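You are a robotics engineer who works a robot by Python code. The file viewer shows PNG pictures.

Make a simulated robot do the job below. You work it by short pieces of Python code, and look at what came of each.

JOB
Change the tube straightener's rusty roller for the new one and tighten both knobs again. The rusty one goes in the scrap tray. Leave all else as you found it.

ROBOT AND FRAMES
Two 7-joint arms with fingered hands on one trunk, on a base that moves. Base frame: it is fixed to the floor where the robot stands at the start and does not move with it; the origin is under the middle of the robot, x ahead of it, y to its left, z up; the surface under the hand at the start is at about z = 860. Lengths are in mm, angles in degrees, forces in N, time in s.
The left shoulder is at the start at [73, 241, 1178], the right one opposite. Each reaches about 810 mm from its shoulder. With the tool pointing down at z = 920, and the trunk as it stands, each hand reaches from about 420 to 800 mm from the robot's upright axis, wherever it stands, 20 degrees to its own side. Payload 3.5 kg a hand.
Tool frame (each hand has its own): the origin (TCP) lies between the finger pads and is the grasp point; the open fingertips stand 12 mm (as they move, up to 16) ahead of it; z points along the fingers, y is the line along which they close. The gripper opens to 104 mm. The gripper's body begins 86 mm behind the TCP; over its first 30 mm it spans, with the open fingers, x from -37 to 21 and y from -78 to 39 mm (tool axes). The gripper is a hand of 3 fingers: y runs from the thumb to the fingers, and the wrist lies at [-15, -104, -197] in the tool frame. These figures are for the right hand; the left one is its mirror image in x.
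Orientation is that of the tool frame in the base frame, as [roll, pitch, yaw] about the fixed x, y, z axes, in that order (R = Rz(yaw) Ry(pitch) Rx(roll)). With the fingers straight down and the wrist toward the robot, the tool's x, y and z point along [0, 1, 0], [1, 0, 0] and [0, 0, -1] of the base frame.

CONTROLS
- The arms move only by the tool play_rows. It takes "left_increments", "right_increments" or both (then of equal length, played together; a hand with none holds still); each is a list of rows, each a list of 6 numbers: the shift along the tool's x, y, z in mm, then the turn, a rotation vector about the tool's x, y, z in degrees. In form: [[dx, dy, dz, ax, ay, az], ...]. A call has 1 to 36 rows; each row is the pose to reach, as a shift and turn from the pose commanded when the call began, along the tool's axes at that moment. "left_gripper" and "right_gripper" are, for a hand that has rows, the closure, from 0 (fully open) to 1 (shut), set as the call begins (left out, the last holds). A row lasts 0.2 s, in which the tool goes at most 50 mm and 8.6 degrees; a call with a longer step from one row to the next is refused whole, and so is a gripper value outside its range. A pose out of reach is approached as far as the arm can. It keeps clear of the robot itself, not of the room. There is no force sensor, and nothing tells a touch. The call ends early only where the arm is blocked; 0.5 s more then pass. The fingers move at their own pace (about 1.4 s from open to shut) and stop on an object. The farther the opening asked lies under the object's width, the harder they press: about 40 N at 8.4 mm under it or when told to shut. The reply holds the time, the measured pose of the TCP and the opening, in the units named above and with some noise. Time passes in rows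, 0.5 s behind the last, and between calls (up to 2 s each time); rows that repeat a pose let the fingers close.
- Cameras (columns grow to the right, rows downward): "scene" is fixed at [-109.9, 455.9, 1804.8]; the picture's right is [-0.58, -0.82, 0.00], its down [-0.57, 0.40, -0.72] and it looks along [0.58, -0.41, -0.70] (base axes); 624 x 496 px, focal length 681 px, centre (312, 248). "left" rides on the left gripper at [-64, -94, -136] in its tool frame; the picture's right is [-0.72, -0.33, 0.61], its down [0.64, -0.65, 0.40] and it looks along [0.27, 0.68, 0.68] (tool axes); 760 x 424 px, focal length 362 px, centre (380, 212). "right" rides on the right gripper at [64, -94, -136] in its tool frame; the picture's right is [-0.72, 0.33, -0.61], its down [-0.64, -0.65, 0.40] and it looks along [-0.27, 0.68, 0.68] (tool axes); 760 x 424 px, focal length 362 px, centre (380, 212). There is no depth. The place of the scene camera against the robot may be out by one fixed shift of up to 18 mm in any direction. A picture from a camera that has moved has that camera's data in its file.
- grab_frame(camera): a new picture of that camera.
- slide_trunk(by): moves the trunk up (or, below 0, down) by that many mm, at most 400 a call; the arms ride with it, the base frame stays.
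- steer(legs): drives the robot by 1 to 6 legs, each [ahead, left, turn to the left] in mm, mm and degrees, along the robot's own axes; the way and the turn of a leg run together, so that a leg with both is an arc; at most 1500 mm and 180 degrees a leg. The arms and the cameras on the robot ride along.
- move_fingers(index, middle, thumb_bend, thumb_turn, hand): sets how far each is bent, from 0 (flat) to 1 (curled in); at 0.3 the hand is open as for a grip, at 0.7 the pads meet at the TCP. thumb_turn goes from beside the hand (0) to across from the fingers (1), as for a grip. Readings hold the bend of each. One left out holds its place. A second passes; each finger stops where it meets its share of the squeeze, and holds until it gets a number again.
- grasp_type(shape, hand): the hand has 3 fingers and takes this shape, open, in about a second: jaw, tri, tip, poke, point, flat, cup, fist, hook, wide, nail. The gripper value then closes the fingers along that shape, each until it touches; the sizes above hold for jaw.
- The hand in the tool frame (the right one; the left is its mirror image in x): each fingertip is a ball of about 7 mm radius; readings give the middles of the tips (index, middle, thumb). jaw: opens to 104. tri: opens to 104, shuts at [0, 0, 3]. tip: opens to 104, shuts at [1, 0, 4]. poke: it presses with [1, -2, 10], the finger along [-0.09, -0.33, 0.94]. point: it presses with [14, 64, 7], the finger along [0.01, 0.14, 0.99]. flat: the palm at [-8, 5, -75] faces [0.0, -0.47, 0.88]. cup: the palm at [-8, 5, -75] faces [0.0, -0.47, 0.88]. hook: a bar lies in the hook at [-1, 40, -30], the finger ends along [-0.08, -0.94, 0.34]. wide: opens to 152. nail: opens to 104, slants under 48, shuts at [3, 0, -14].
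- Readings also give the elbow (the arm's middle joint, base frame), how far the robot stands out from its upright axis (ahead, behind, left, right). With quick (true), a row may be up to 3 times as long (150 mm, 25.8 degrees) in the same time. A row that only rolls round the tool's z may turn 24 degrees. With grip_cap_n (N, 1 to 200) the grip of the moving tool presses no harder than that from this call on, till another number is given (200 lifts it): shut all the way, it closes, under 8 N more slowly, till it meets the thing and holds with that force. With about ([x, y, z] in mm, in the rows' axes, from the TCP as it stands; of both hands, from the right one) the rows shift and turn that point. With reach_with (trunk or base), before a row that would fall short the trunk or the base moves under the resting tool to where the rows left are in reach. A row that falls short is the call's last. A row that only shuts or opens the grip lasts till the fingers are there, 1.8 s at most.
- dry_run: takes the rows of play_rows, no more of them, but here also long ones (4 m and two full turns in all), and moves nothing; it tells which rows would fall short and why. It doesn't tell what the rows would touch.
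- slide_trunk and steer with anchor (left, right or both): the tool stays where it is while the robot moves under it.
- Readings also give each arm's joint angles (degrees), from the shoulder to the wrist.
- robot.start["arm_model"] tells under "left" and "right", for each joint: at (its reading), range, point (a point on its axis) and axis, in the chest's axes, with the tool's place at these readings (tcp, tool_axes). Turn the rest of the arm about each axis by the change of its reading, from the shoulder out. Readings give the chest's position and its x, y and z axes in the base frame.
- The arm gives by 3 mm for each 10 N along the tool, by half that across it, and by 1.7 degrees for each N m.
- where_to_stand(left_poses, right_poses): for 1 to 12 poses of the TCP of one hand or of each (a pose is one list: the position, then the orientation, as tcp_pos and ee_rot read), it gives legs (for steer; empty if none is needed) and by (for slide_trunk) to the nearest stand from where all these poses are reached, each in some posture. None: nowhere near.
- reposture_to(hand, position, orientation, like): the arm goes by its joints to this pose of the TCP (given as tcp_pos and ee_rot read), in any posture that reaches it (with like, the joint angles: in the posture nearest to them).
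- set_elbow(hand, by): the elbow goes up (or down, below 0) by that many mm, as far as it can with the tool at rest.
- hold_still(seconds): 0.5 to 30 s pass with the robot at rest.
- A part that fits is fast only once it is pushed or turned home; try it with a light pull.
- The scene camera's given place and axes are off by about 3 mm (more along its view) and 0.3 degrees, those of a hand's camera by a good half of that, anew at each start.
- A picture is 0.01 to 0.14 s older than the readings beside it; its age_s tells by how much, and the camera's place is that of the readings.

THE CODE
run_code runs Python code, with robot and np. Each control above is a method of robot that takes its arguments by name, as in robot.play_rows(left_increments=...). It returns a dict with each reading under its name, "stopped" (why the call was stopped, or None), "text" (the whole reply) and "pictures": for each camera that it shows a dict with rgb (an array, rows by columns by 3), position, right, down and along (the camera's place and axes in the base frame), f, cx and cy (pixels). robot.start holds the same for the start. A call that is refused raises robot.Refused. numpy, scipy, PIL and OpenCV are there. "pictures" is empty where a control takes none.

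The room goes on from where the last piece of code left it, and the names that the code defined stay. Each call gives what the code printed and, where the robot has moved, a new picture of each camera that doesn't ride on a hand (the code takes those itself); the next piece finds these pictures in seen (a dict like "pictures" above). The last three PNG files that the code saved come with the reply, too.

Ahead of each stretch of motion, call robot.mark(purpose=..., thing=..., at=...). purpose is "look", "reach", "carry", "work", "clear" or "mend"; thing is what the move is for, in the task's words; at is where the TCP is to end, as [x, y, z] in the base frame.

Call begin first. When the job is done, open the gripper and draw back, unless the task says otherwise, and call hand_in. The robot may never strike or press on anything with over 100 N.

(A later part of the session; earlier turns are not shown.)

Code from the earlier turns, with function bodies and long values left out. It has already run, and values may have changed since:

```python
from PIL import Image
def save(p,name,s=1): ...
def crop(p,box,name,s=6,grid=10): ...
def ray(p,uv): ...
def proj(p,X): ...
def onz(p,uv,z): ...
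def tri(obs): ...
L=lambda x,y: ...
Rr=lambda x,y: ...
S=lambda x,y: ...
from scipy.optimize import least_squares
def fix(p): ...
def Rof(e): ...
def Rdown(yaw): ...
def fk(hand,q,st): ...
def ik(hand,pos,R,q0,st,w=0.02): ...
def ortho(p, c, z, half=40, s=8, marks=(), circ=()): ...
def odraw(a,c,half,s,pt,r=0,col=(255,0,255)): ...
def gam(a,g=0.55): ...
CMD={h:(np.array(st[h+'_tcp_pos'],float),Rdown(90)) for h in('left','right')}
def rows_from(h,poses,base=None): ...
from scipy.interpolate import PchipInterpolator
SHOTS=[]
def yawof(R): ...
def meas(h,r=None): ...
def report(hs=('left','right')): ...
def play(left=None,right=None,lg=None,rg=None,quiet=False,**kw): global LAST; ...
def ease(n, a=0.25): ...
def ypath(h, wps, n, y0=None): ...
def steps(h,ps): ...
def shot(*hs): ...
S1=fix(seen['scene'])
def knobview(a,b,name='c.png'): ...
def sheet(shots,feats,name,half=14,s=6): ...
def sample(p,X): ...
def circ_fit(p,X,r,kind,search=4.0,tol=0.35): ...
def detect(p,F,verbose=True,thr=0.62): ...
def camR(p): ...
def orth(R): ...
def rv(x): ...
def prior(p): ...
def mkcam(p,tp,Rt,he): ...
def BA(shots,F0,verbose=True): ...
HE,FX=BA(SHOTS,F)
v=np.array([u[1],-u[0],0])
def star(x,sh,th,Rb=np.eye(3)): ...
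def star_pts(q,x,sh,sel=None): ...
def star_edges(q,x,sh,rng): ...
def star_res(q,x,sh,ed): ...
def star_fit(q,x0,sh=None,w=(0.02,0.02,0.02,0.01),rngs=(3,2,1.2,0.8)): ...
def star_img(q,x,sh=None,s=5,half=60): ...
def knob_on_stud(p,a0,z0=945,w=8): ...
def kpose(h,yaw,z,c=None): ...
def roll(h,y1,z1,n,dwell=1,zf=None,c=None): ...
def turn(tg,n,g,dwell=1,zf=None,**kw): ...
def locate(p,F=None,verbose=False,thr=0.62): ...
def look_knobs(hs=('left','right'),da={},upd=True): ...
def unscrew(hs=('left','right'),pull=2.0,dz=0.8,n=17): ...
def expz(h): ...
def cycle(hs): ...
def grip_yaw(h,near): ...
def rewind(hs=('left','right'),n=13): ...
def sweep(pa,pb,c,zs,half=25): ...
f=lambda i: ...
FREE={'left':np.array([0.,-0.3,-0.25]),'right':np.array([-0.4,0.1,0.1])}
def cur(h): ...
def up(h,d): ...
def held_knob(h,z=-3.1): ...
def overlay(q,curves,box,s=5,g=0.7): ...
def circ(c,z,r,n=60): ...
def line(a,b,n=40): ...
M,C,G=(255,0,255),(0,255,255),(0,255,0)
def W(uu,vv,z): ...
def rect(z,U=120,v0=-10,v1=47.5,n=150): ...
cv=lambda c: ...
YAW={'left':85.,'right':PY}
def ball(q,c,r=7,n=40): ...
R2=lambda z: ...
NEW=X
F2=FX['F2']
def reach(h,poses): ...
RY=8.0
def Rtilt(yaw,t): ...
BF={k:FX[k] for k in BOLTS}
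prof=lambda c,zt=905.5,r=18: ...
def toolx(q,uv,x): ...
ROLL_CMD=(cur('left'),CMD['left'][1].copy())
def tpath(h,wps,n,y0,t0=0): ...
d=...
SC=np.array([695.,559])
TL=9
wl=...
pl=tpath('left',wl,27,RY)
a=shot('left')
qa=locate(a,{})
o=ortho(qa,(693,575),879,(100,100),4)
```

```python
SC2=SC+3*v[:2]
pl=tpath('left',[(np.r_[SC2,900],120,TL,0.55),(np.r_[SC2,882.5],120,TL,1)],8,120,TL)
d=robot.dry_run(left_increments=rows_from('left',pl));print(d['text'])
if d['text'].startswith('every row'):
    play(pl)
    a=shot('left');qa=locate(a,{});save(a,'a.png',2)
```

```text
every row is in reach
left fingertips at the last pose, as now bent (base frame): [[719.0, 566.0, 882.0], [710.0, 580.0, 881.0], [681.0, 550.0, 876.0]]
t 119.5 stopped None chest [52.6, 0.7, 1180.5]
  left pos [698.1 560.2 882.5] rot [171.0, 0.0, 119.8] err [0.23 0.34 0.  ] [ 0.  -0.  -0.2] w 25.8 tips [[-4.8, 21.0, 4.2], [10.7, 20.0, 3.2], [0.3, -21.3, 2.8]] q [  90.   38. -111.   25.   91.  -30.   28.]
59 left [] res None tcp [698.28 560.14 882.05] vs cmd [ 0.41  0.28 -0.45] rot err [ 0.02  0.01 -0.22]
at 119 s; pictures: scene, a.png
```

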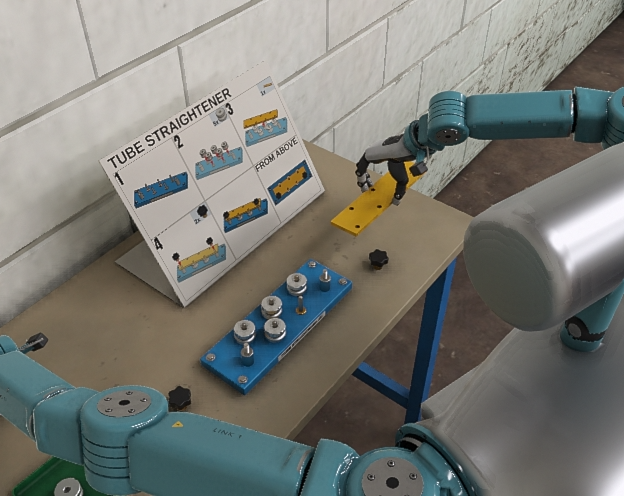

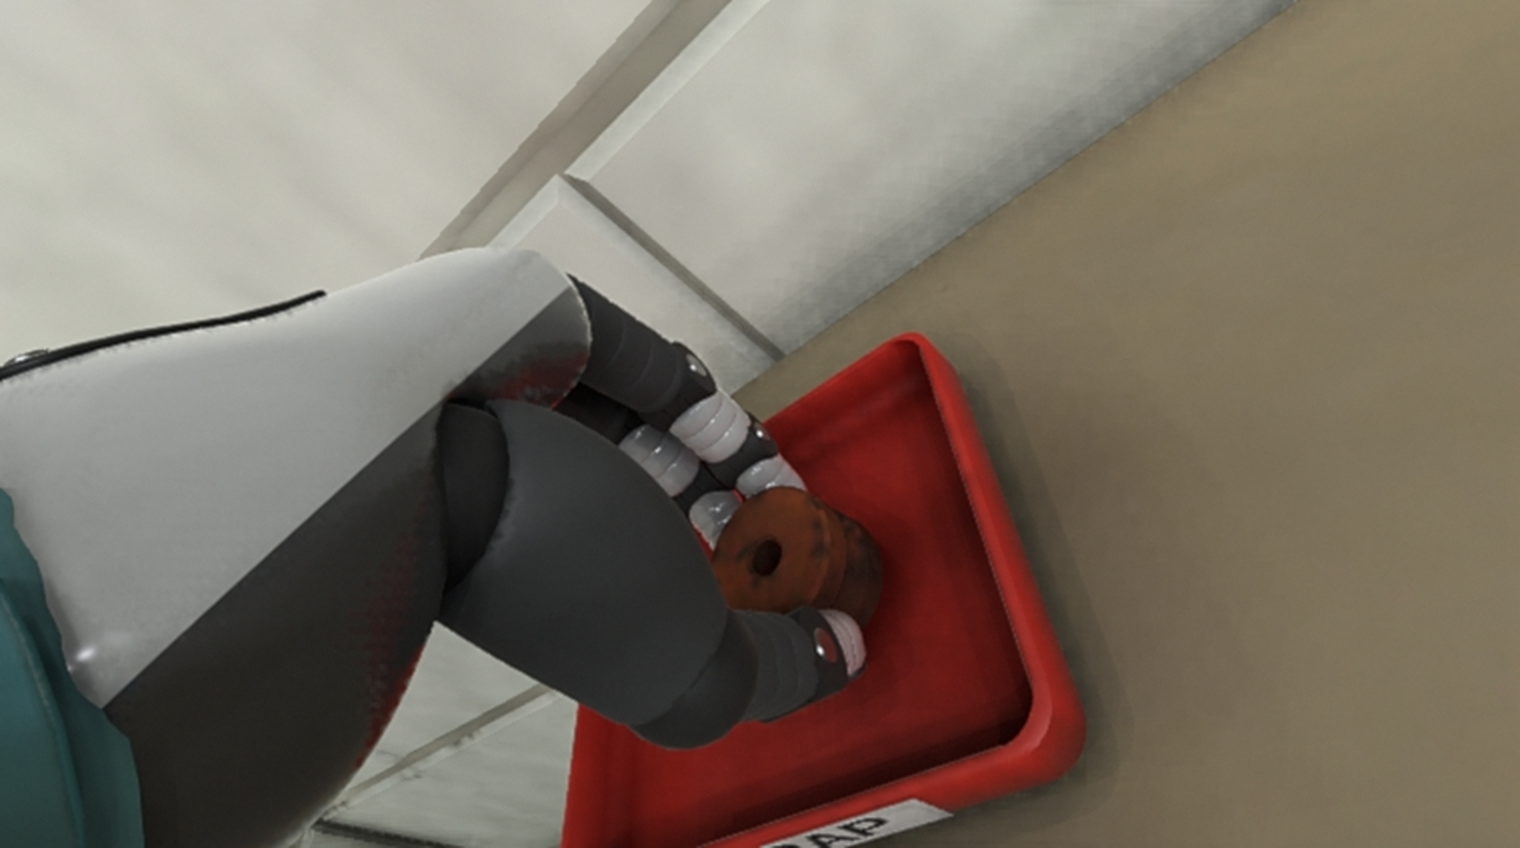

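```python
NY=75.
NG=np.r_[NEW[:2],0]-Rdown(NY)@np.array([1.0,0.3,0])
wl=[(cur('left')+Rtilt(120,TL)@[0,0,-42],120,TL,0.25),(np.r_[600,530,965],100,4,0.55),(np.r_[NG[:2]+[12,4],950],NY+3,0,0.85),(np.r_[NG[:2],928],NY,0,1)]
pl=tpath('left',wl,17,120,TL);print(steps('left',pl))
d=robot.dry_run(left_increments=rows_from('left',pl+[(np.r_[NG[:2],878],Rdown(NY))]));print(d['text'])
if d['text'].startswith('every row'):
    robot.mark(purpose='clear',thing='rusty roller',at=list(map(float,wl[0][0])))
    play(lg=0.52,quiet=True)
    a=shot('left');save(a,'b.png',1.5)
    robot.mark(purpose='reach',thing='new roller',at=[float(NG[0]),float(NG[1]),880])
    play(pl);YAW['left']=NY
    a=shot('left');qa=locate(a,{});save(a,'a.png',2)
```

```text
(np.float64(37.98318193907325), np.float64(5.991576727262074))
every row is in reach
left fingertips at the last pose, as now bent (base frame): [[472.0, 477.0, 874.0], [475.0, 493.0, 874.0], [433.0, 493.0, 875.0]]
t 124.6 stopped None chest [54.7, -0.8, 1179.6]
  left pos [452.5 487.6 927.3] rot [179.9, -0.1, 75.1] err [-0.47  0.16 -0.7 ] [ 0.07 -0.12  0.1 ] w 49.9 tips [[-6.2, 32.6, 3.9], [11.7, 31.8, 4.0], [0.1, -32.9, 3.7]] q [ 112.   94. -113.  103.   92.  -45.   -8.]
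61 left [] res None tcp [452.66 487.28 927.71] vs cmd [-0.31 -0.16 -0.29] rot err [ 0.03 -0.1   0.08]
at 125 s; pictures: scene, b.png, a.png
```

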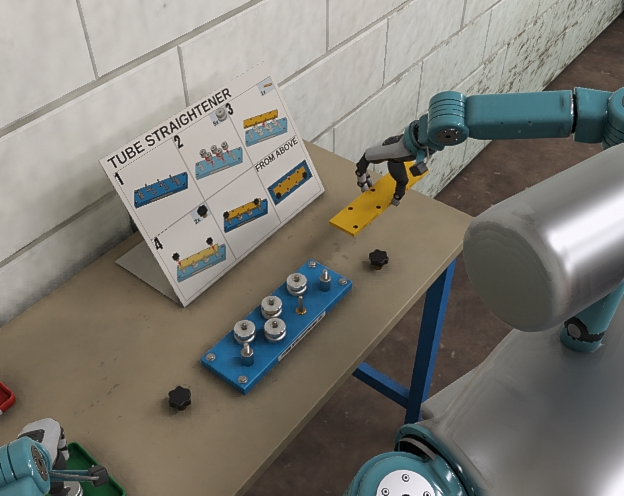

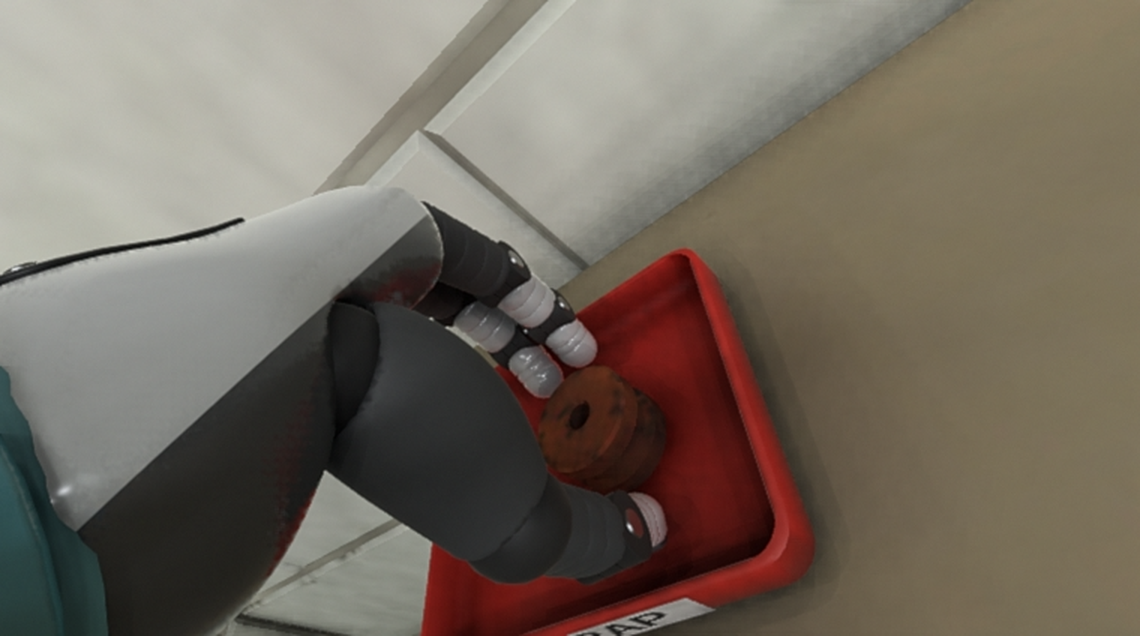

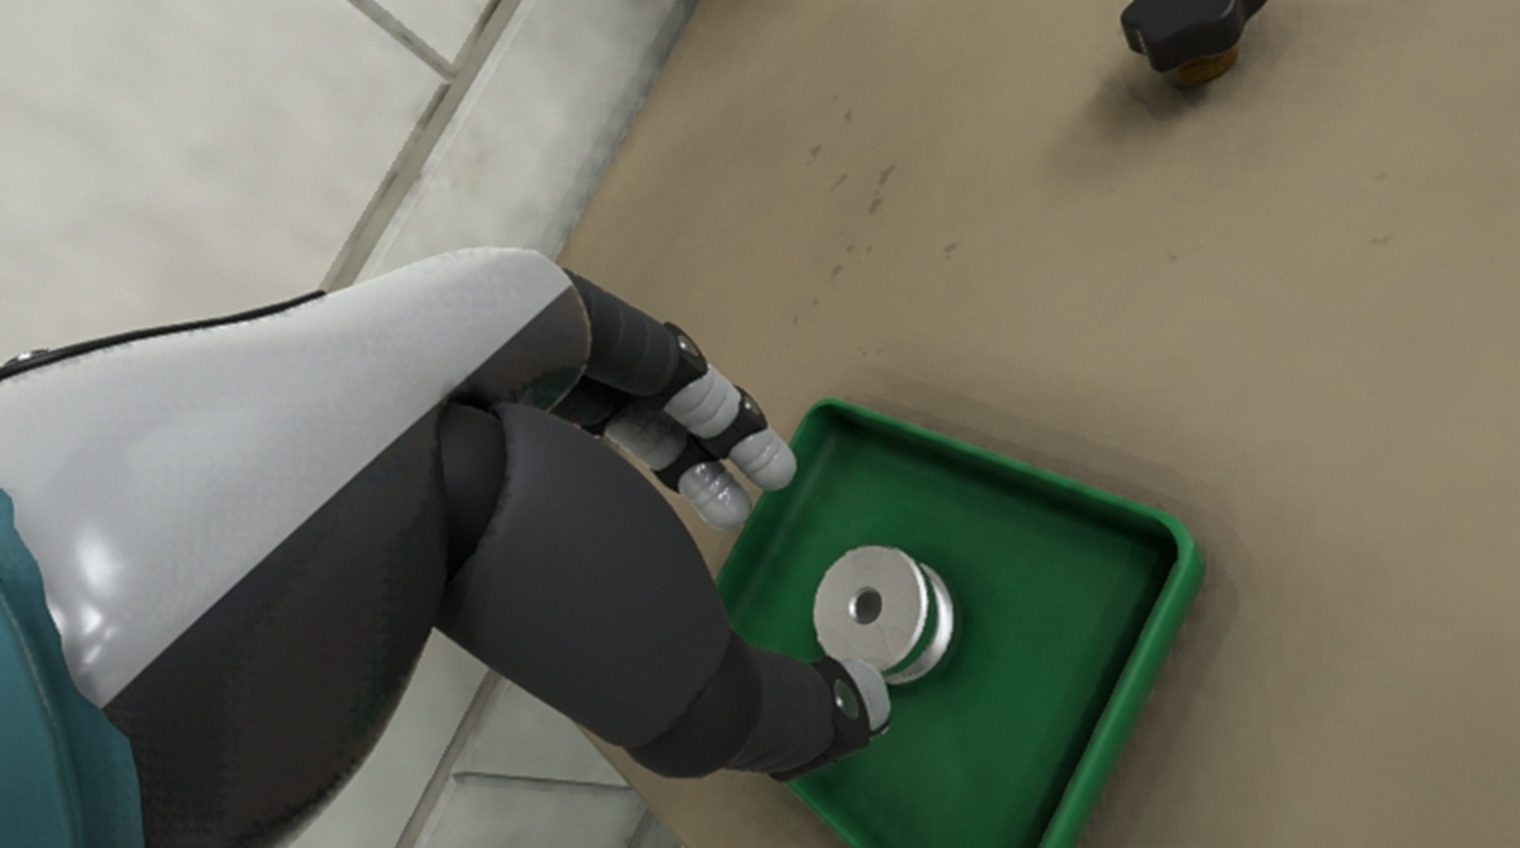

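```python
green=lambda c:(c[...,1]-c[...,0])/(c.sum(-1)+30)*400
for z in (884,886,888,890):
    r=circ_fit(qa,np.r_[onz(qa,(434,304),z)],17.9,green,search=2);print(z,r)
r=circ_fit(qa,onz(qa,(434,304),887),17.9,green,search=2);uvc=proj(qa,r[0])
X,e=tri([(qa,uvc),(f(11),(505.5,79.3))]);print(X,e)
X,e=tri([(qa,uvc),(S1,(605/9,420+627/9)),(f(11),(505.5,79.3))]);print(X,e)
Image.fromarray(overlay(qa,prof(X,X[2])[:4]+[(circ(X,X[2],4.5,30),M)],(390,255,500,360),9)).save('a.png')
```

```text
884 (array([456.2 , 489.09, 884.  ]), np.float64(18.678162934103327), np.float64(0.75))
886 (array([455.21, 488.74, 886.  ]), np.float64(18.6687220995008), np.float64(0.625))
888 (array([453.96, 488.31, 888.  ]), np.float64(18.458836232187444), np.float64(0.6041666666666666))
890 (array([452.71, 487.84, 890.  ]), np.float64(18.236382782192905), np.float64(0.5416666666666666))
[453.27 488.06 889.01] [array([0.1, 0. ]), array([0., 0.])]
[453.47 488.22 889.09] [array([-0.4,  0. ]), array([0.3, 0.2]), array([0.2, 0.1])]
at 125 s; pictures: a.png
```

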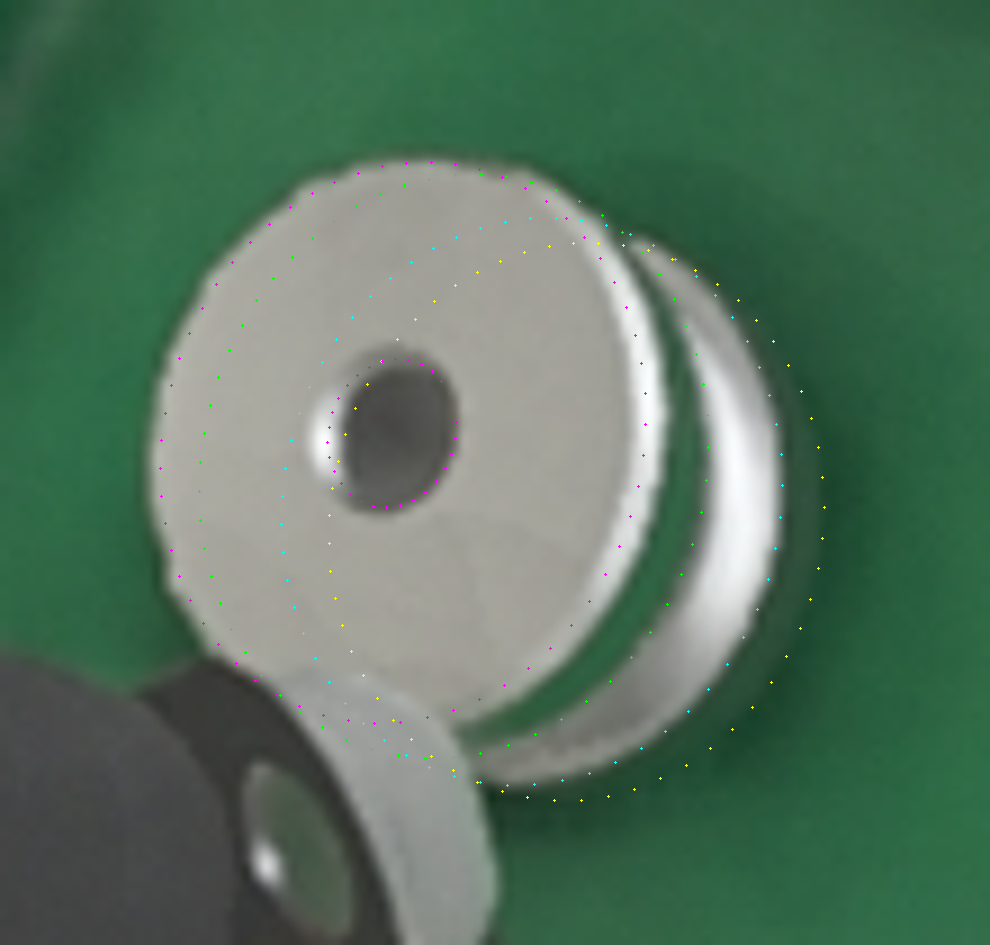

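```python
NEW=np.array([453.3,488.15,889.2]);FREE['left']=np.array([-0.3,-0.1,-0.4])
NG=np.r_[NEW[:2],0]-Rdown(NY)@np.array([1.0,0.3,0])
play(ypath('left',[(np.r_[NG[:2],882.0]-FREE['left'],NY)],7))
a0=shot('left');qa0=locate(a0,{})
play(lg=0.8)
a=shot('left');qa=locate(a,{})
Image.fromarray(np.hstack([overlay(q,prof(NEW,889.2)[:4],(300,170,500,370),4) for q in(qa0,qa)])).save('a.png')
```

```text
t 126.3 stopped None chest [54.6, -0.8, 1179.6]
  left pos [454.5 486.3 882. ] rot [179.9, -0.1, 75.1] err [ 1.45 -1.06 -0.4 ] [ 0.07 -0.12  0.1 ] w 49.9 tips [[-6.2, 32.6, 3.9], [11.7, 31.8, 4.0], [0.1, -32.9, 3.7]] q [ 107.   92. -117.  100.   92.  -35.  -10.]
62 left [] res None tcp [454.18 487.1  882.3 ] vs cmd [ 1.13 -0.26 -0.1 ] rot err [ 0.02 -0.15  0.05]
t 127.6 stopped None chest [54.7, -0.7, 1179.6]
  left pos [454.5 486.3 881.7] rot [179.9, -0.1, 75.1] err [ 1.45 -1.06 -0.7 ] [ 0.07 -0.12  0.1 ] w 22.5 tips [[-7.1, 18.8, 3.6], [10.1, 20.0, 3.5], [0.7, -21.0, 2.5]] q [ 107.   92. -117.  100.   92.  -35.  -10.]
63 left [] res None tcp [454.2  487.11 882.02] vs cmd [ 1.15 -0.25 -0.38] rot err [ 0.01 -0.13  0.06]
at 128 s; pictures: scene, a.png
```

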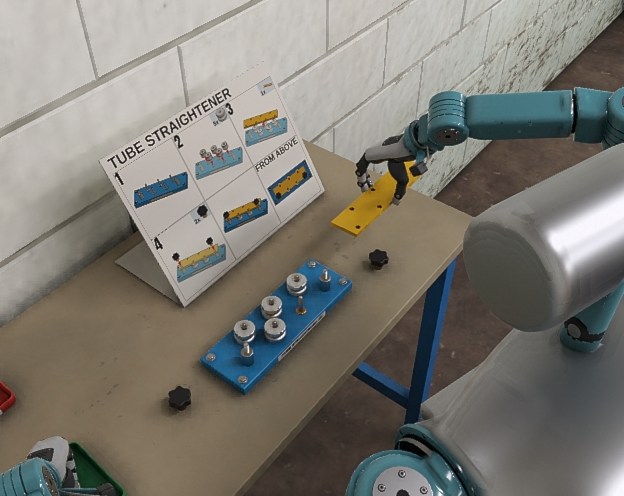

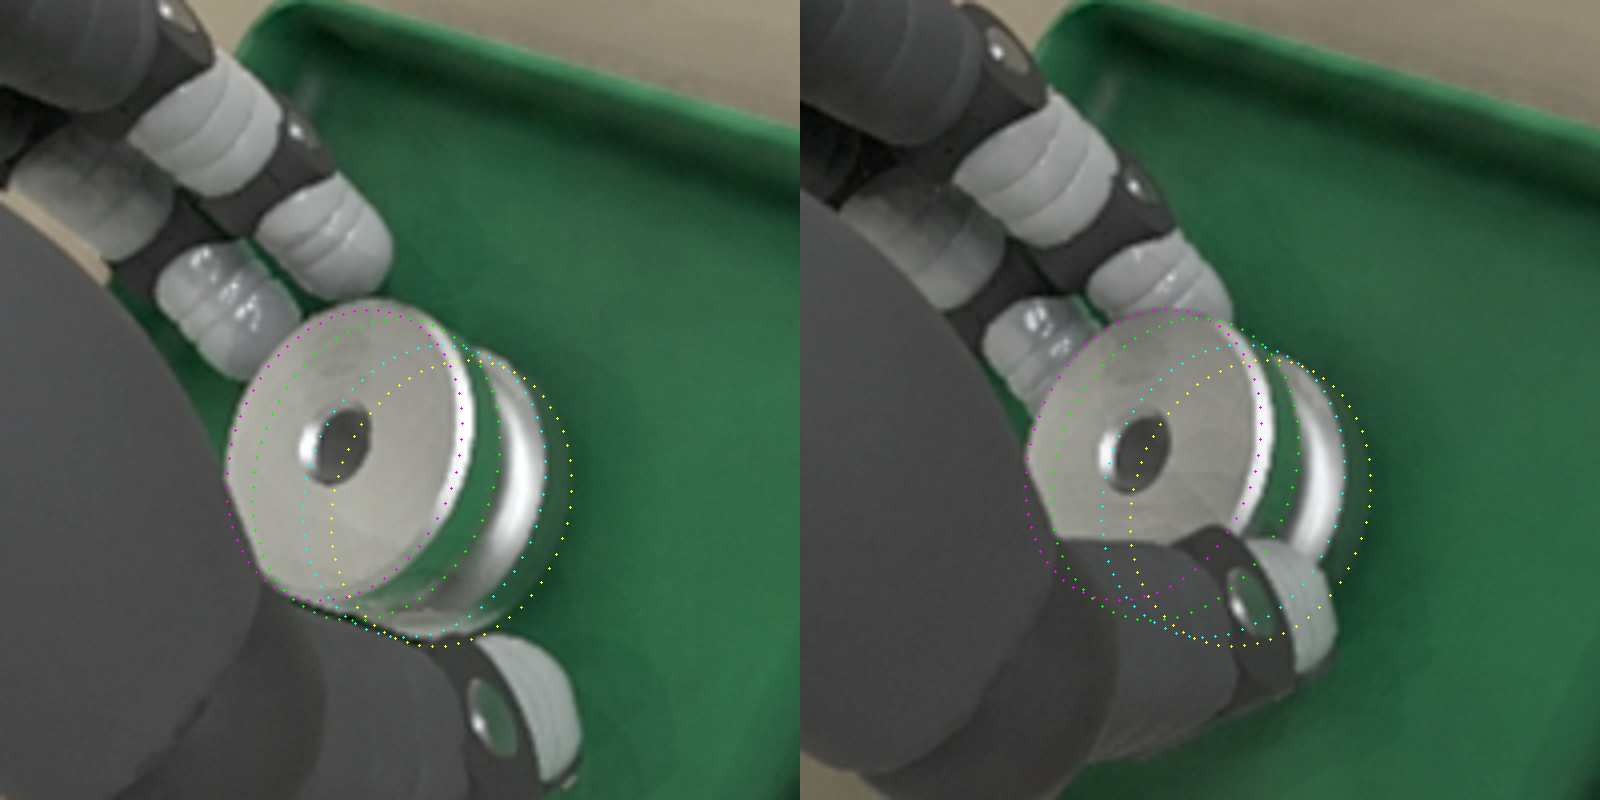

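```python
HP=ROLL_CMD[0]+[0,0,44]
wl=[(up('left',45),NY,0.17),(np.r_[470,400,975],60,0.36),(np.r_[520,130,985],20,0.72),(np.r_[HP[:2],960],RY,0.9),(HP,RY,1)]
pl=ypath('left',wl,25);print(steps('left',pl))
d=robot.dry_run(left_increments=rows_from('left',pl));print(d['text'])
if d['text'].startswith('every row'):
    robot.mark(purpose='carry',thing='new roller (onto the free pin)',at=[float(F2[0]),float(F2[1]),898])
    play(pl);YAW['left']=RY
    a=shot('left');qa=locate(a,BF);save(a,'a.png',2)
    Image.fromarray(overlay(qa,prof(FX['B2'])+prof(FX['F1'])+prof(FX['B3'])+[(circ(FX['RF'],881.5,8,30),M)],(330,170,590,424),5)).save('b.png')
```

```text
(np.float64(41.73968282035986), np.float64(6.1032473197475365))
every row is in reach
left fingertips at the last pose, as now bent (base frame): [[535.0, 8.0, 939.0], [552.0, 10.0, 939.0], [537.0, 49.0, 940.0]]
t 133.0 stopped None chest [55.3, -1.5, 1178.2]
  left pos [539.4  27.6 942.5] rot [179.9, 0.1, 7.9] err [ 0.07 -0.57 -0.4 ] [-0.11  0.09 -0.1 ] w 24.1 tips [[-5.9, 18.2, 3.6], [12.6, 19.6, 4.3], [0.6, -23.5, 2.7]] q [ 101.   25. -100.   81.  114.  -49.  -36.]
64 left ['RF'] res 0.3 tcp [539.73  27.64 942.69] vs cmd [ 0.4  -0.53 -0.21] rot err [-0.19  0.06 -0.11]
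at 133 s; pictures: scene, a.png, b.png
```

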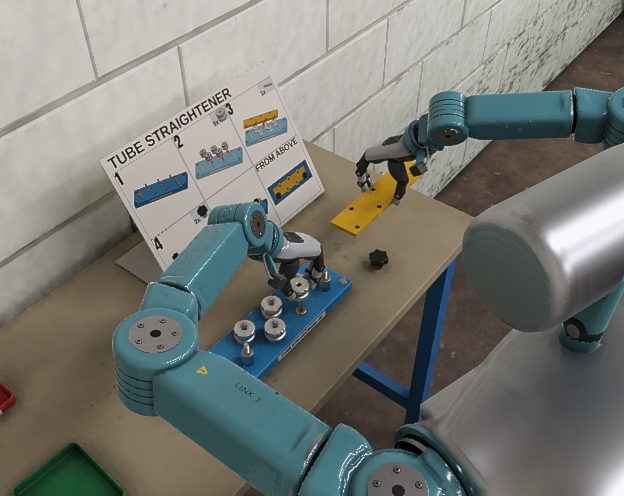

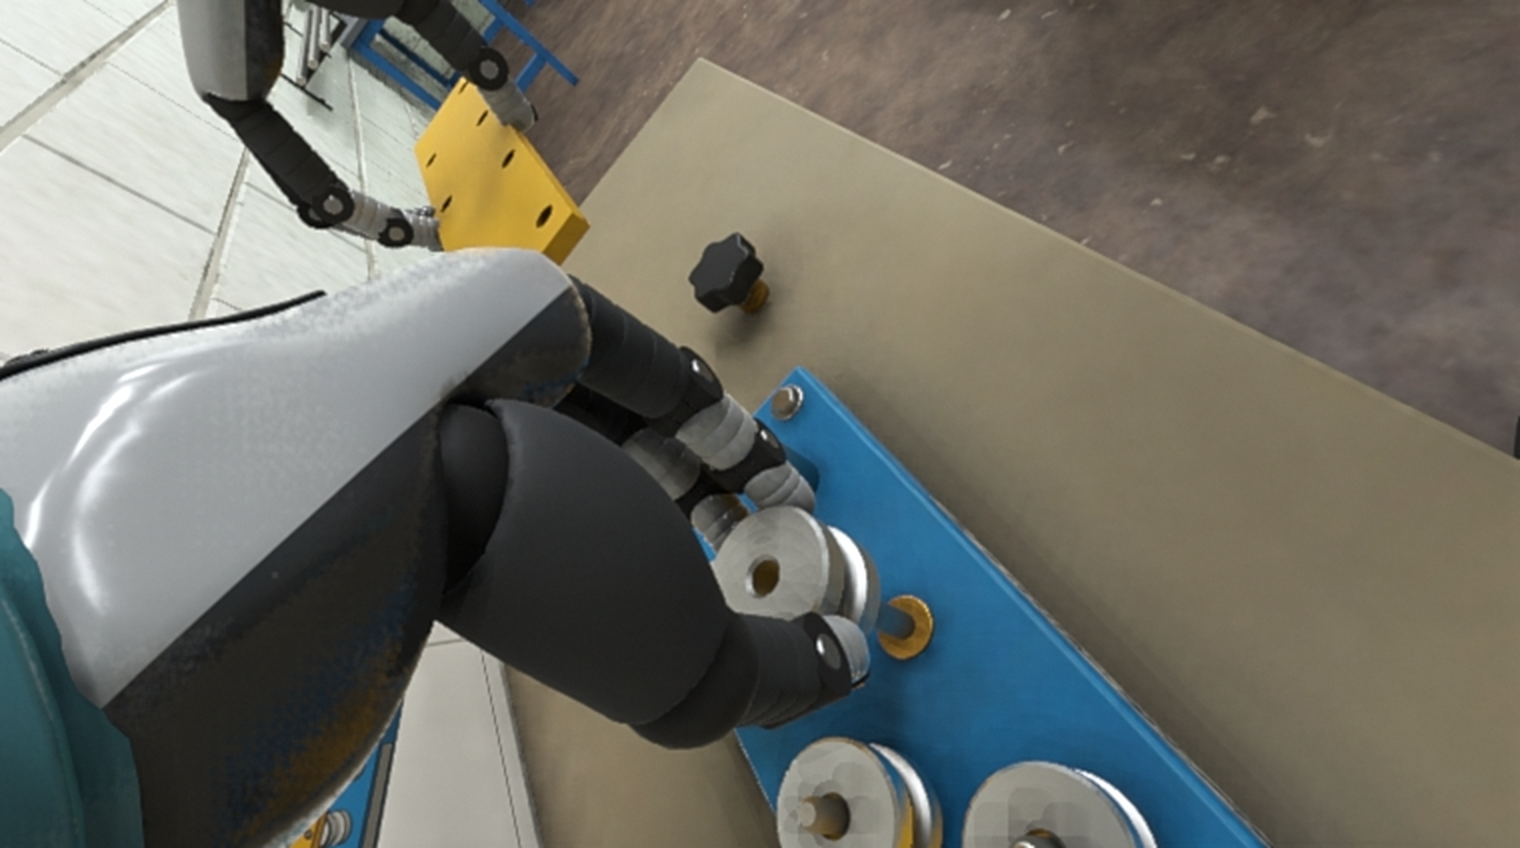

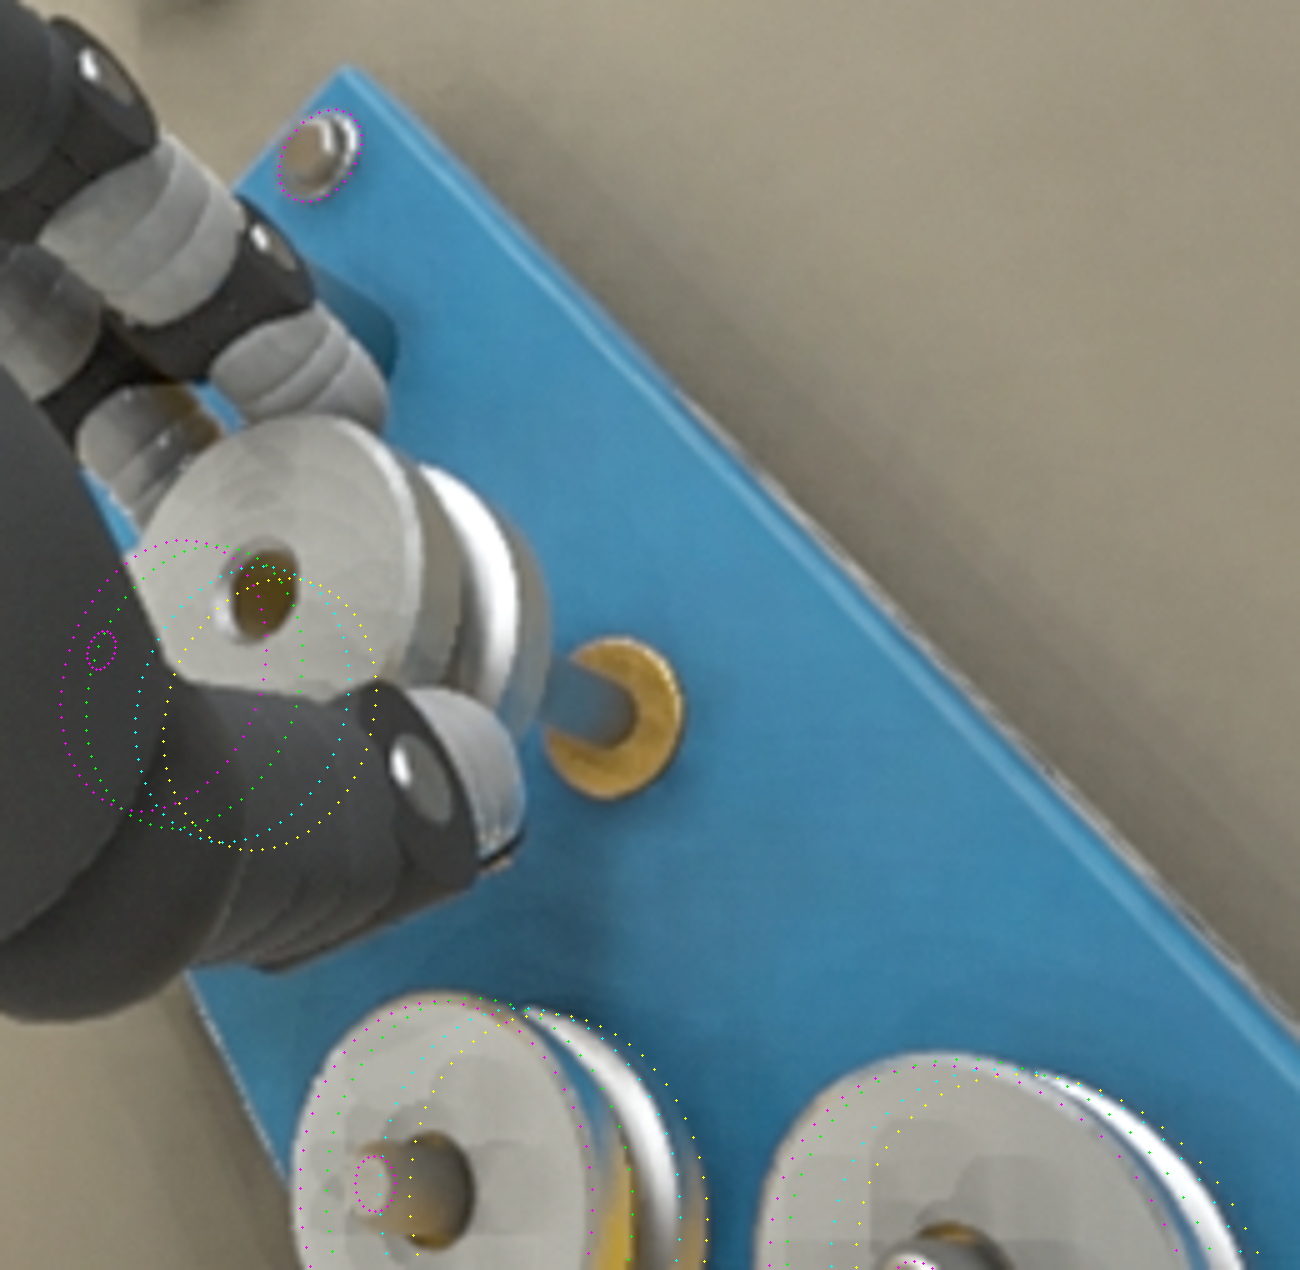

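```python
HOV=a
def raw(q,box,s,g=0.8):
    x0,y0,x1,y1=box
    return np.array(Image.fromarray(gam(np.asarray(q['rgb']),g)).crop(box).resize(((x1-x0)*s,(y1-y0)*s),Image.BICUBIC))
Image.fromarray(raw(qa,(345,235,475,340),11)).save('a.png')
Image.fromarray(raw(SHOTS[62],(345,235,475,340),11)).save('b.png')
S3=fix(seen['scene']);Image.fromarray(overlay(S3,[(circ(F2,z,r,40),c) for z,r,c in[(950,17,M),(928,18,C),(882,8,G)]]+prof(FX['F1'])[:1]+prof(FX['B3'])[:1],(262,262,332,345),13)).save('c.png')
```

```text
at 133 s; pictures: a.png, b.png, c.png
```

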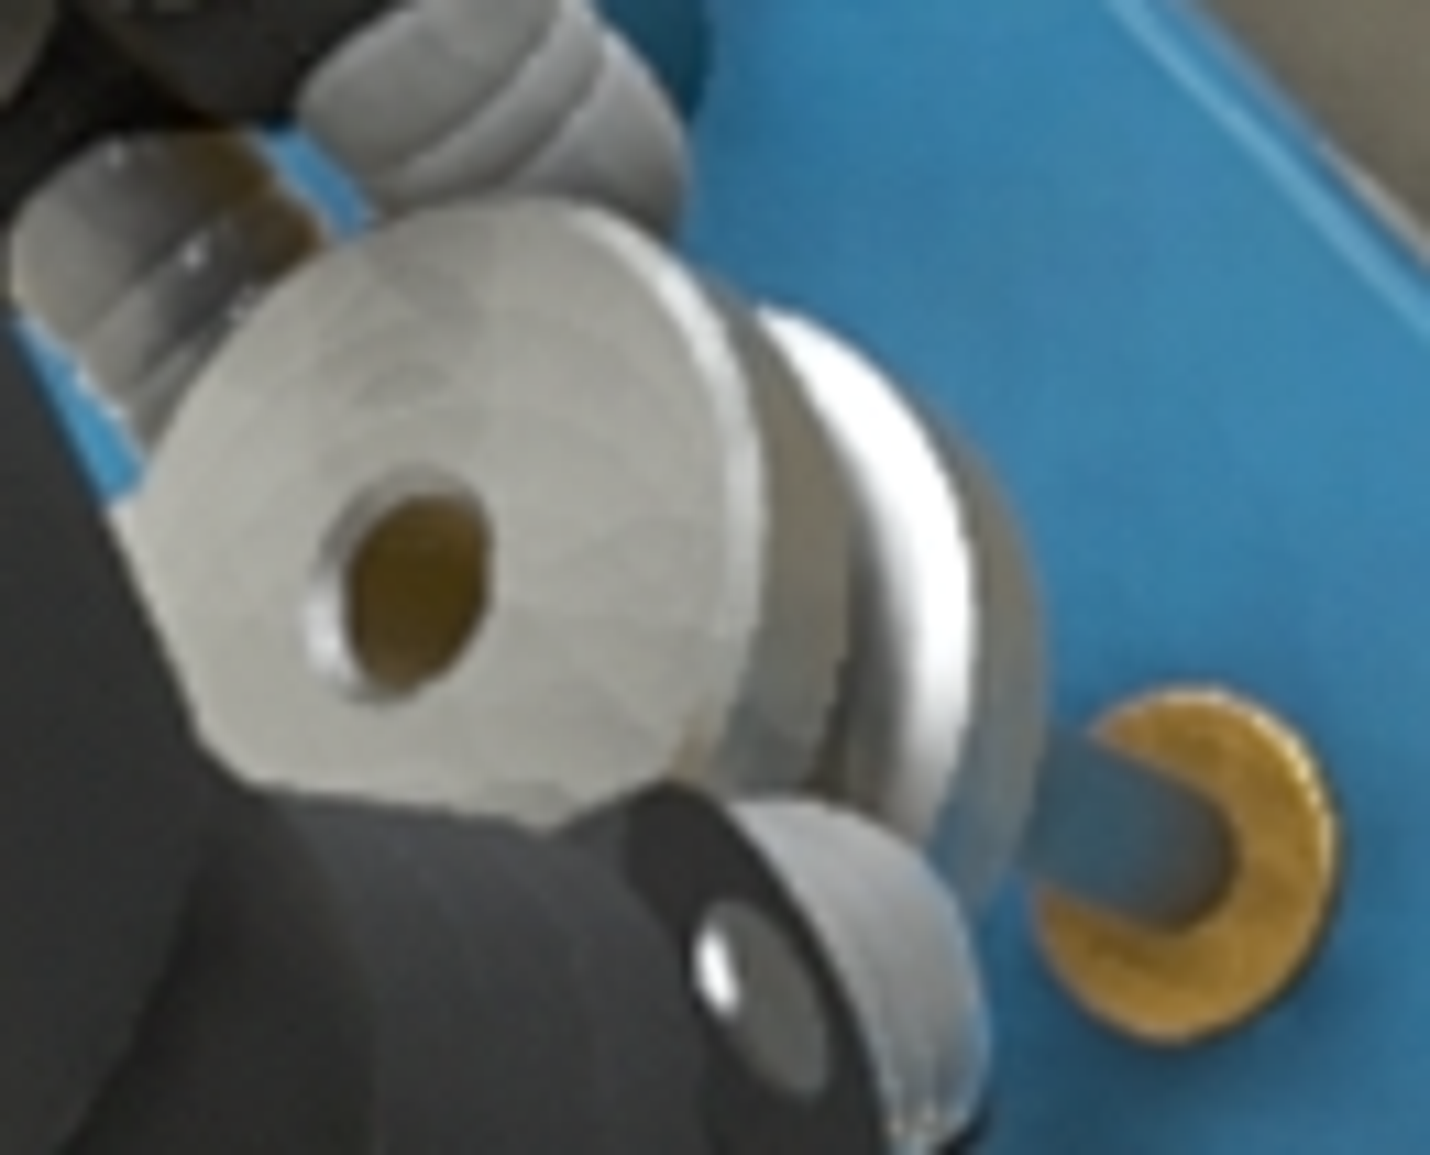

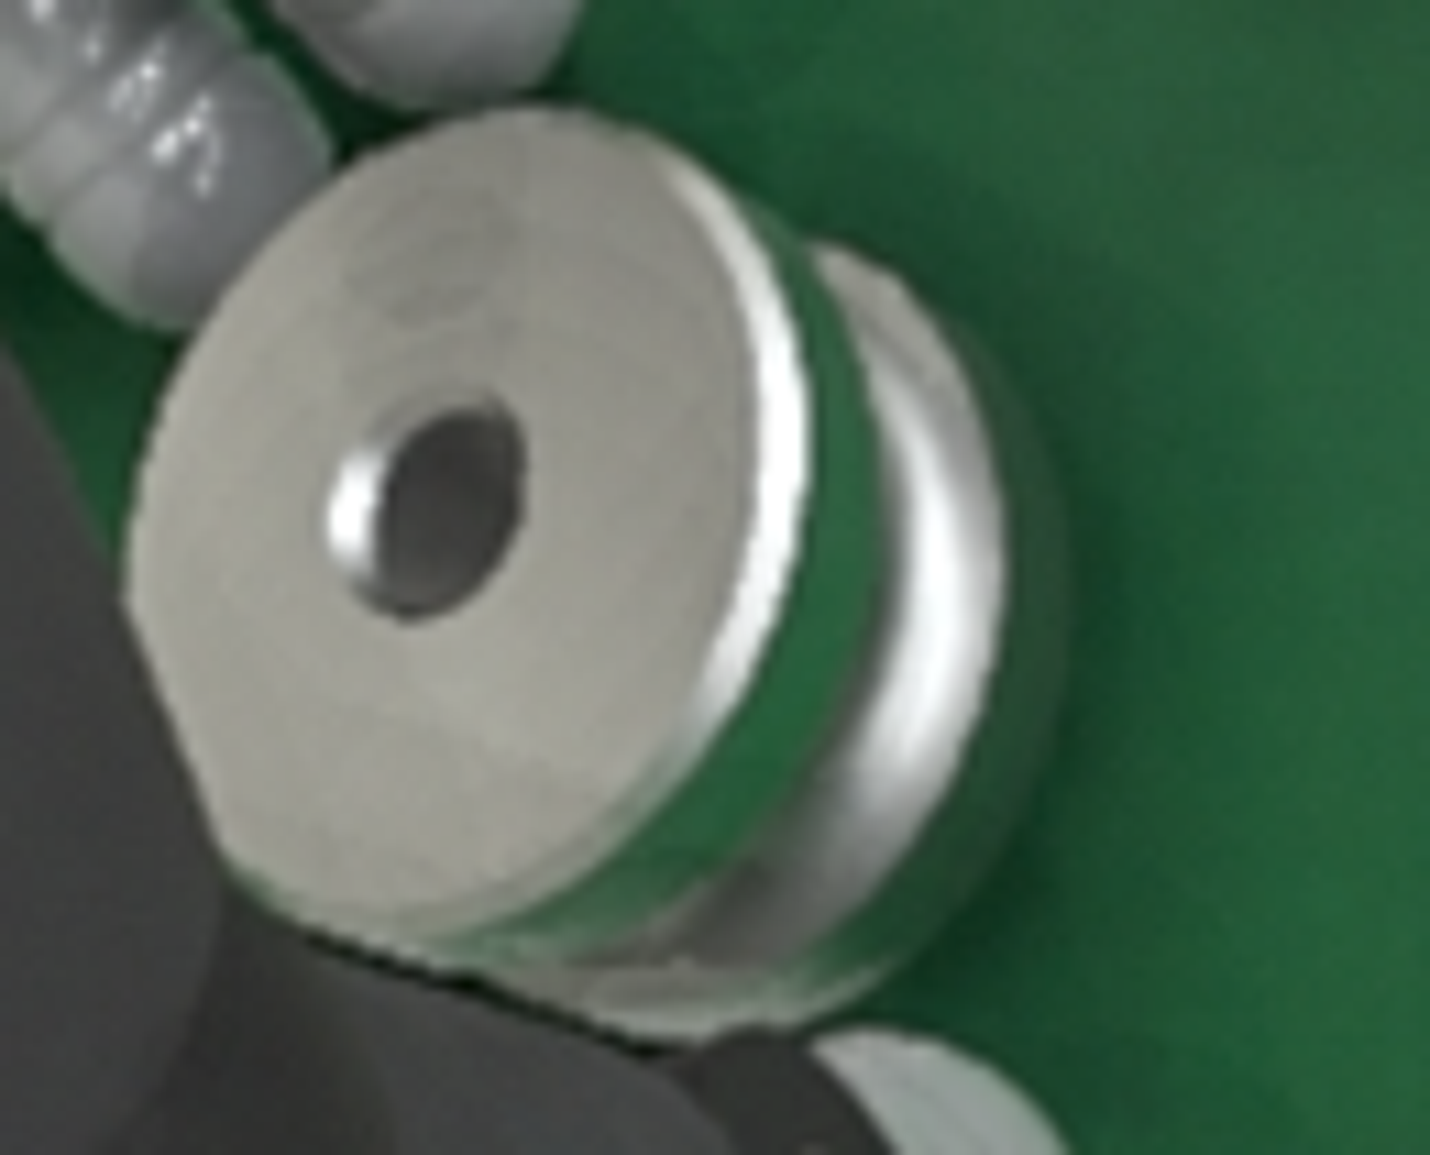

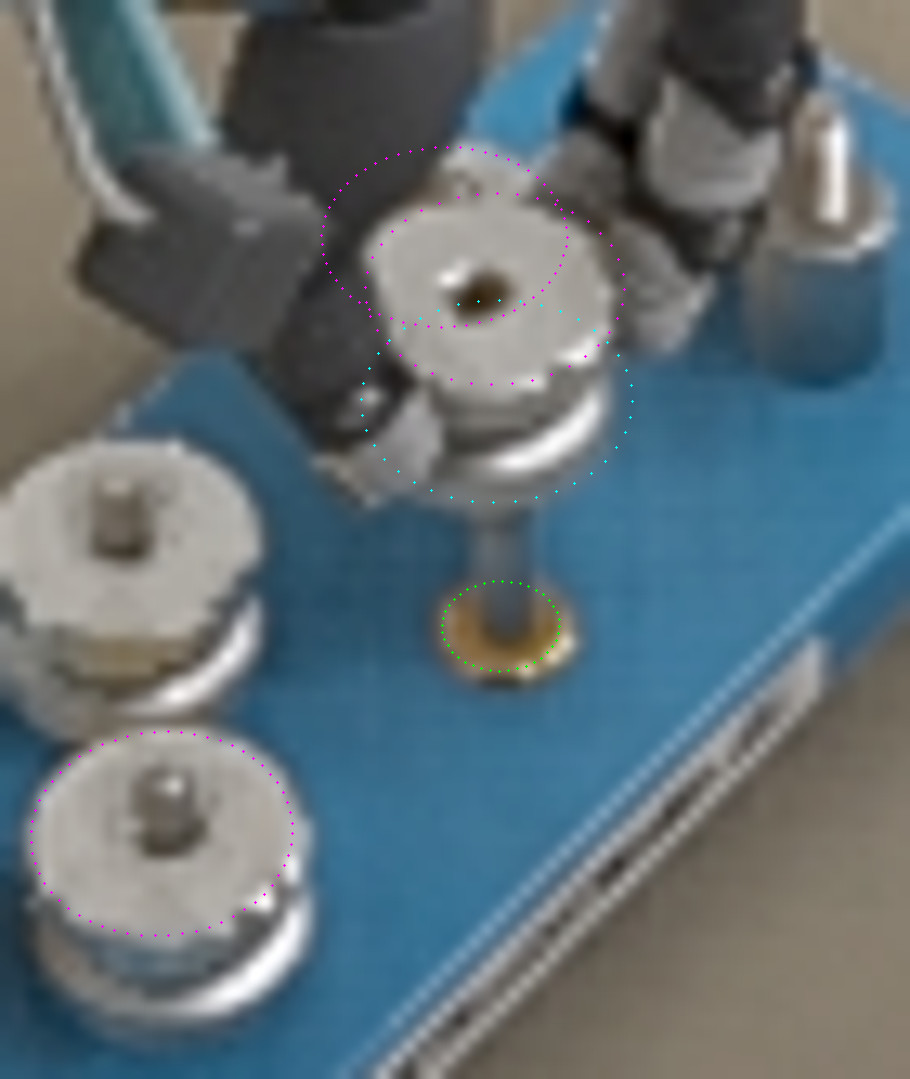

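```python
c11=lambda L:np.array(L)/11+[345,235]
E62={'A':c11([(130,580),(150,430),(185,345),(260,235),(340,165),(440,120),(540,105)]),'B':c11([(745,200),(790,320),(808,450),(785,600),(730,720),(640,830),(540,905)]),'C':c11([(820,270),(865,380),(887,520),(870,640),(810,760),(720,865)]),'D':c11([(890,280),(960,390),(1003,560),(985,690),(930,800),(860,900)]),'E':c11([(1040,460),(1072,620),(1040,770),(960,890),(860,995)]),'H':c11([(325,520),(345,455),(400,405),(470,385),(527,470),(505,570),(415,622),(350,595)])}
E64={'A':c11([(120,505),(160,435),(230,330),(320,255),(420,210),(520,195)]),'B':c11([(690,270),(745,380),(767,500),(755,650),(720,750)]),'C':c11([(765,330),(820,420),(852,550),(843,660),(815,760)]),'D':c11([(840,345),(920,430),(968,560),(972,680),(955,780),(930,845)]),'E':c11([(990,470),(1040,590),(1050,700),(1030,810),(995,890)]),'H':c11([(303,610),(325,545),(375,488),(440,466),(493,545),(470,650),(385,703),(325,680)])}
def rres(q,E,c,Rb,dims):
    out=[]
    for k,uvs in E.items():
        r,dz=dims[k]
        for uv in uvs:
            o,d=ray(q,uv);o=Rb.T@(o-c);d=Rb.T@d;P_=o+d*(-dz-o[2])/d[2];out.append(np.hypot(*P_[:2])-r)
    return np.array(out)
mk=lambda y:{'A':(y[0],0.3),'B':(y[1],y[2]),'C':(y[1],y[3]),'D':(y[1],y[4]),'E':(y[1],y[5]),'H':(y[6],0)}
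s=least_squares(lambda y:rres(f(62),E62,np.r_[y[7:9],889.2],np.eye(3),mk(y)),[17.5,18,1,6,16,22,5,453,488]);print(s.x,s.fun.std());DIM=mk(s.x)
print('in tool (tray)',f(62)['Rt'].T@(np.r_[s.x[7:9],889.2]-f(62)['tp']))
for wz in (0.01,1):
    s=least_squares(lambda y:np.r_[rres(qa,E64,y[:3],rv([y[3],y[4],0]),DIM)/0.15,wz*(y[2]-950)/0.5],[541,28,950,0,0]);print(s.x,s.fun.std())
    Rb=rv([s.x[3],s.x[4],0]);print(' top',s.x[:3]-F2,' bottom',s.x[:3]+Rb@[0,0,-23]-F2)
Wp={'W':c11([(1090,735),(1190,685),(1290,725),(1336,840),(1290,975),(1170,1045),(1070,995),(1032,900)])}
for z in(881,882,883):
    s2=least_squares(lambda y:rres(qa,Wp,np.r_[y[:2],z],np.eye(3),{'W':(y[2],0)}),[541,28,8]);print('washer',z,s2.x[:2]-F2[:2],s2.x[2])
```

```text
[ 17.6   17.84   1.59   7.43  16.51  22.39   5.28 454.24 487.73] 0.23741031804834808
in tool (tray) [ 0.63 -0.09 -6.9 ]
[543.13  30.52 949.33   1.39   1.08] 1.354172835337347
 top [ 2.11  2.87 34.24]  bottom [ 1.67  3.42 11.25]
[543.05  30.62 949.48   1.49   1.05] 1.3514750422800856
 top [ 2.03  2.96 34.4 ]  bottom [ 1.61  3.56 11.41]
washer 881 [ 0.77 -0.33] 9.306497830894331
washer 882 [0.38 0.1 ] 9.258929846525735
washer 883 [-0.02  0.53] 9.211361862178748
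at 133 s; pictures: none, as the robot has not moved
```

```python
p0=cur('left');dxy=np.array([-1.5,-2.9,0])
pl=[(p0+dxy*k+[0,0,-z],CMD['left'][1]) for k,z in[(0.5,1.5),(1,4),(1,7),(1,10),(1,13),(1,16),(1,19),(1,21)]]
play(pl)
a=shot('left');qa=locate(a,BF)
Image.fromarray(np.hstack([raw(q,(345,235,475,340),6) for q in(HOV,a)])).save('a.png')
```

```text
t 135.1 stopped None chest [55.0, -1.3, 1178.3]
  left pos [537.8  26.2 922.1] rot [179.9, 0.1, 8.0] err [-0.03  0.93  0.2 ] [-0.11  0.09  0.  ] w 24.4 tips [[-7.0, 17.0, 4.0], [11.3, 18.6, 3.8], [-0.7, -22.9, 3.2]] q [  98.   25. -100.   80.  113.  -48.  -36.]
65 left [] res None tcp [538.38  25.99 922.37] vs cmd [0.55 0.72 0.47] rot err [-0.17  0.11  0.01]
at 135 s; pictures: scene, a.png
```

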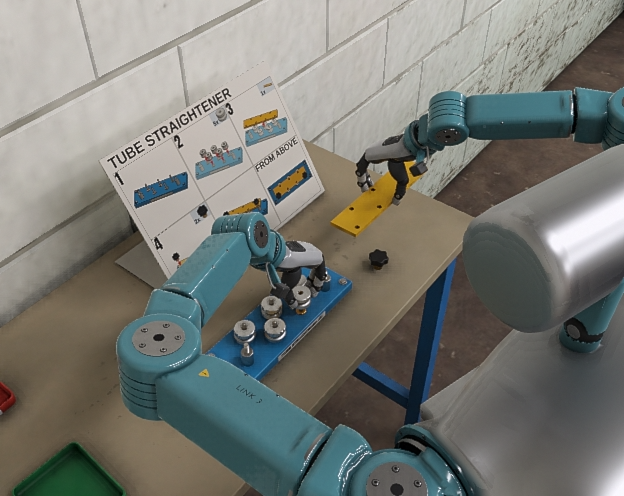

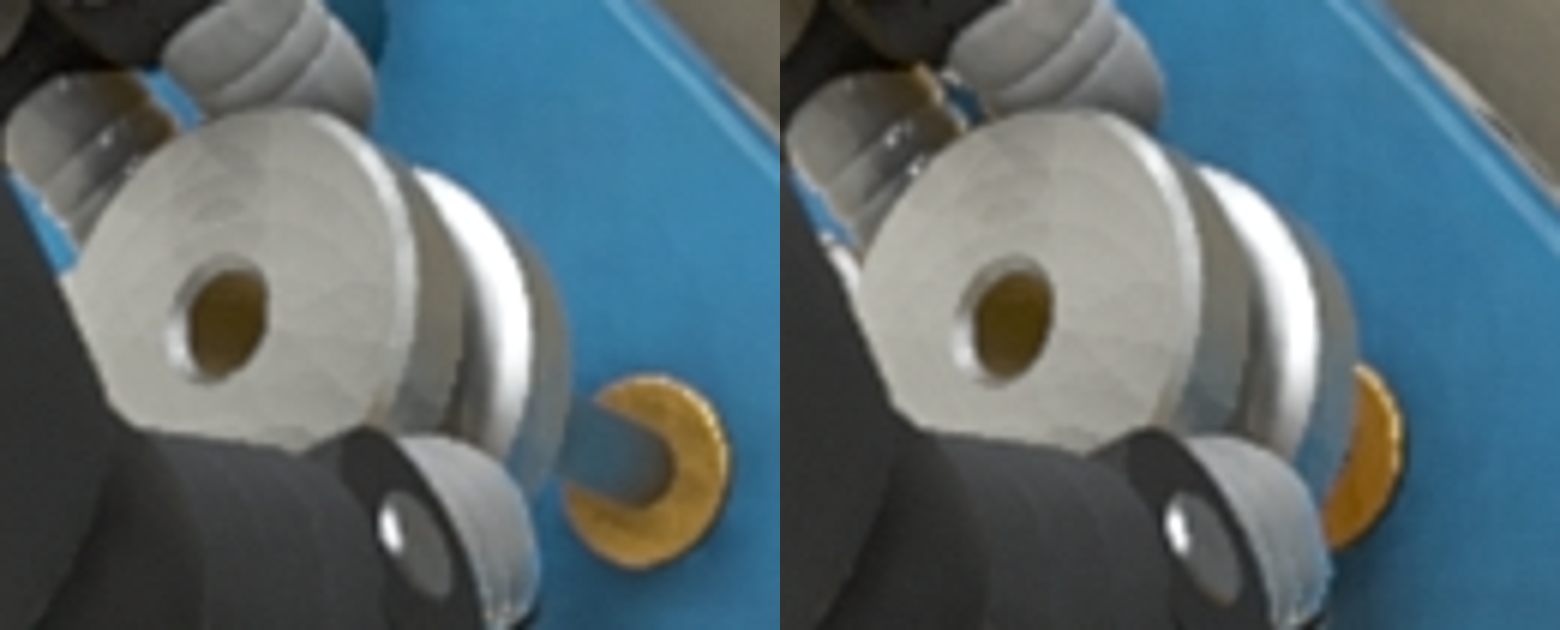

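```python
p0=cur('left');tgt=np.r_[p0[:2]+[0.1,0.5],897.6]
play(ypath('left',[(tgt,RY)],7))
a=shot('left');qa=locate(a,BF)
Image.fromarray(np.hstack([overlay(q,[],(335,225,475,340),5) for q in(f(56),qa)])).save('a.png')
```

```text
t 136.7 stopped None chest [54.1, 0.9, 1179.8]
  left pos [536.8  25.9 900.3] rot [179.7, -0.1, 8.0] err [-1.13  0.13  2.7 ] [-0.28 -0.14 -0.  ] w 23.7 tips [[-7.0, 17.0, 4.0], [11.3, 18.6, 3.8], [-0.1, -23.0, 3.5]] q [  96.   24. -100.   79.  112.  -46.  -38.]
66 left [] res None tcp [537.8   25.83 900.51] vs cmd [-0.13  0.06  2.91] rot err [-0.31 -0.13  0.03]
at 137 s; pictures: scene, a.png
```

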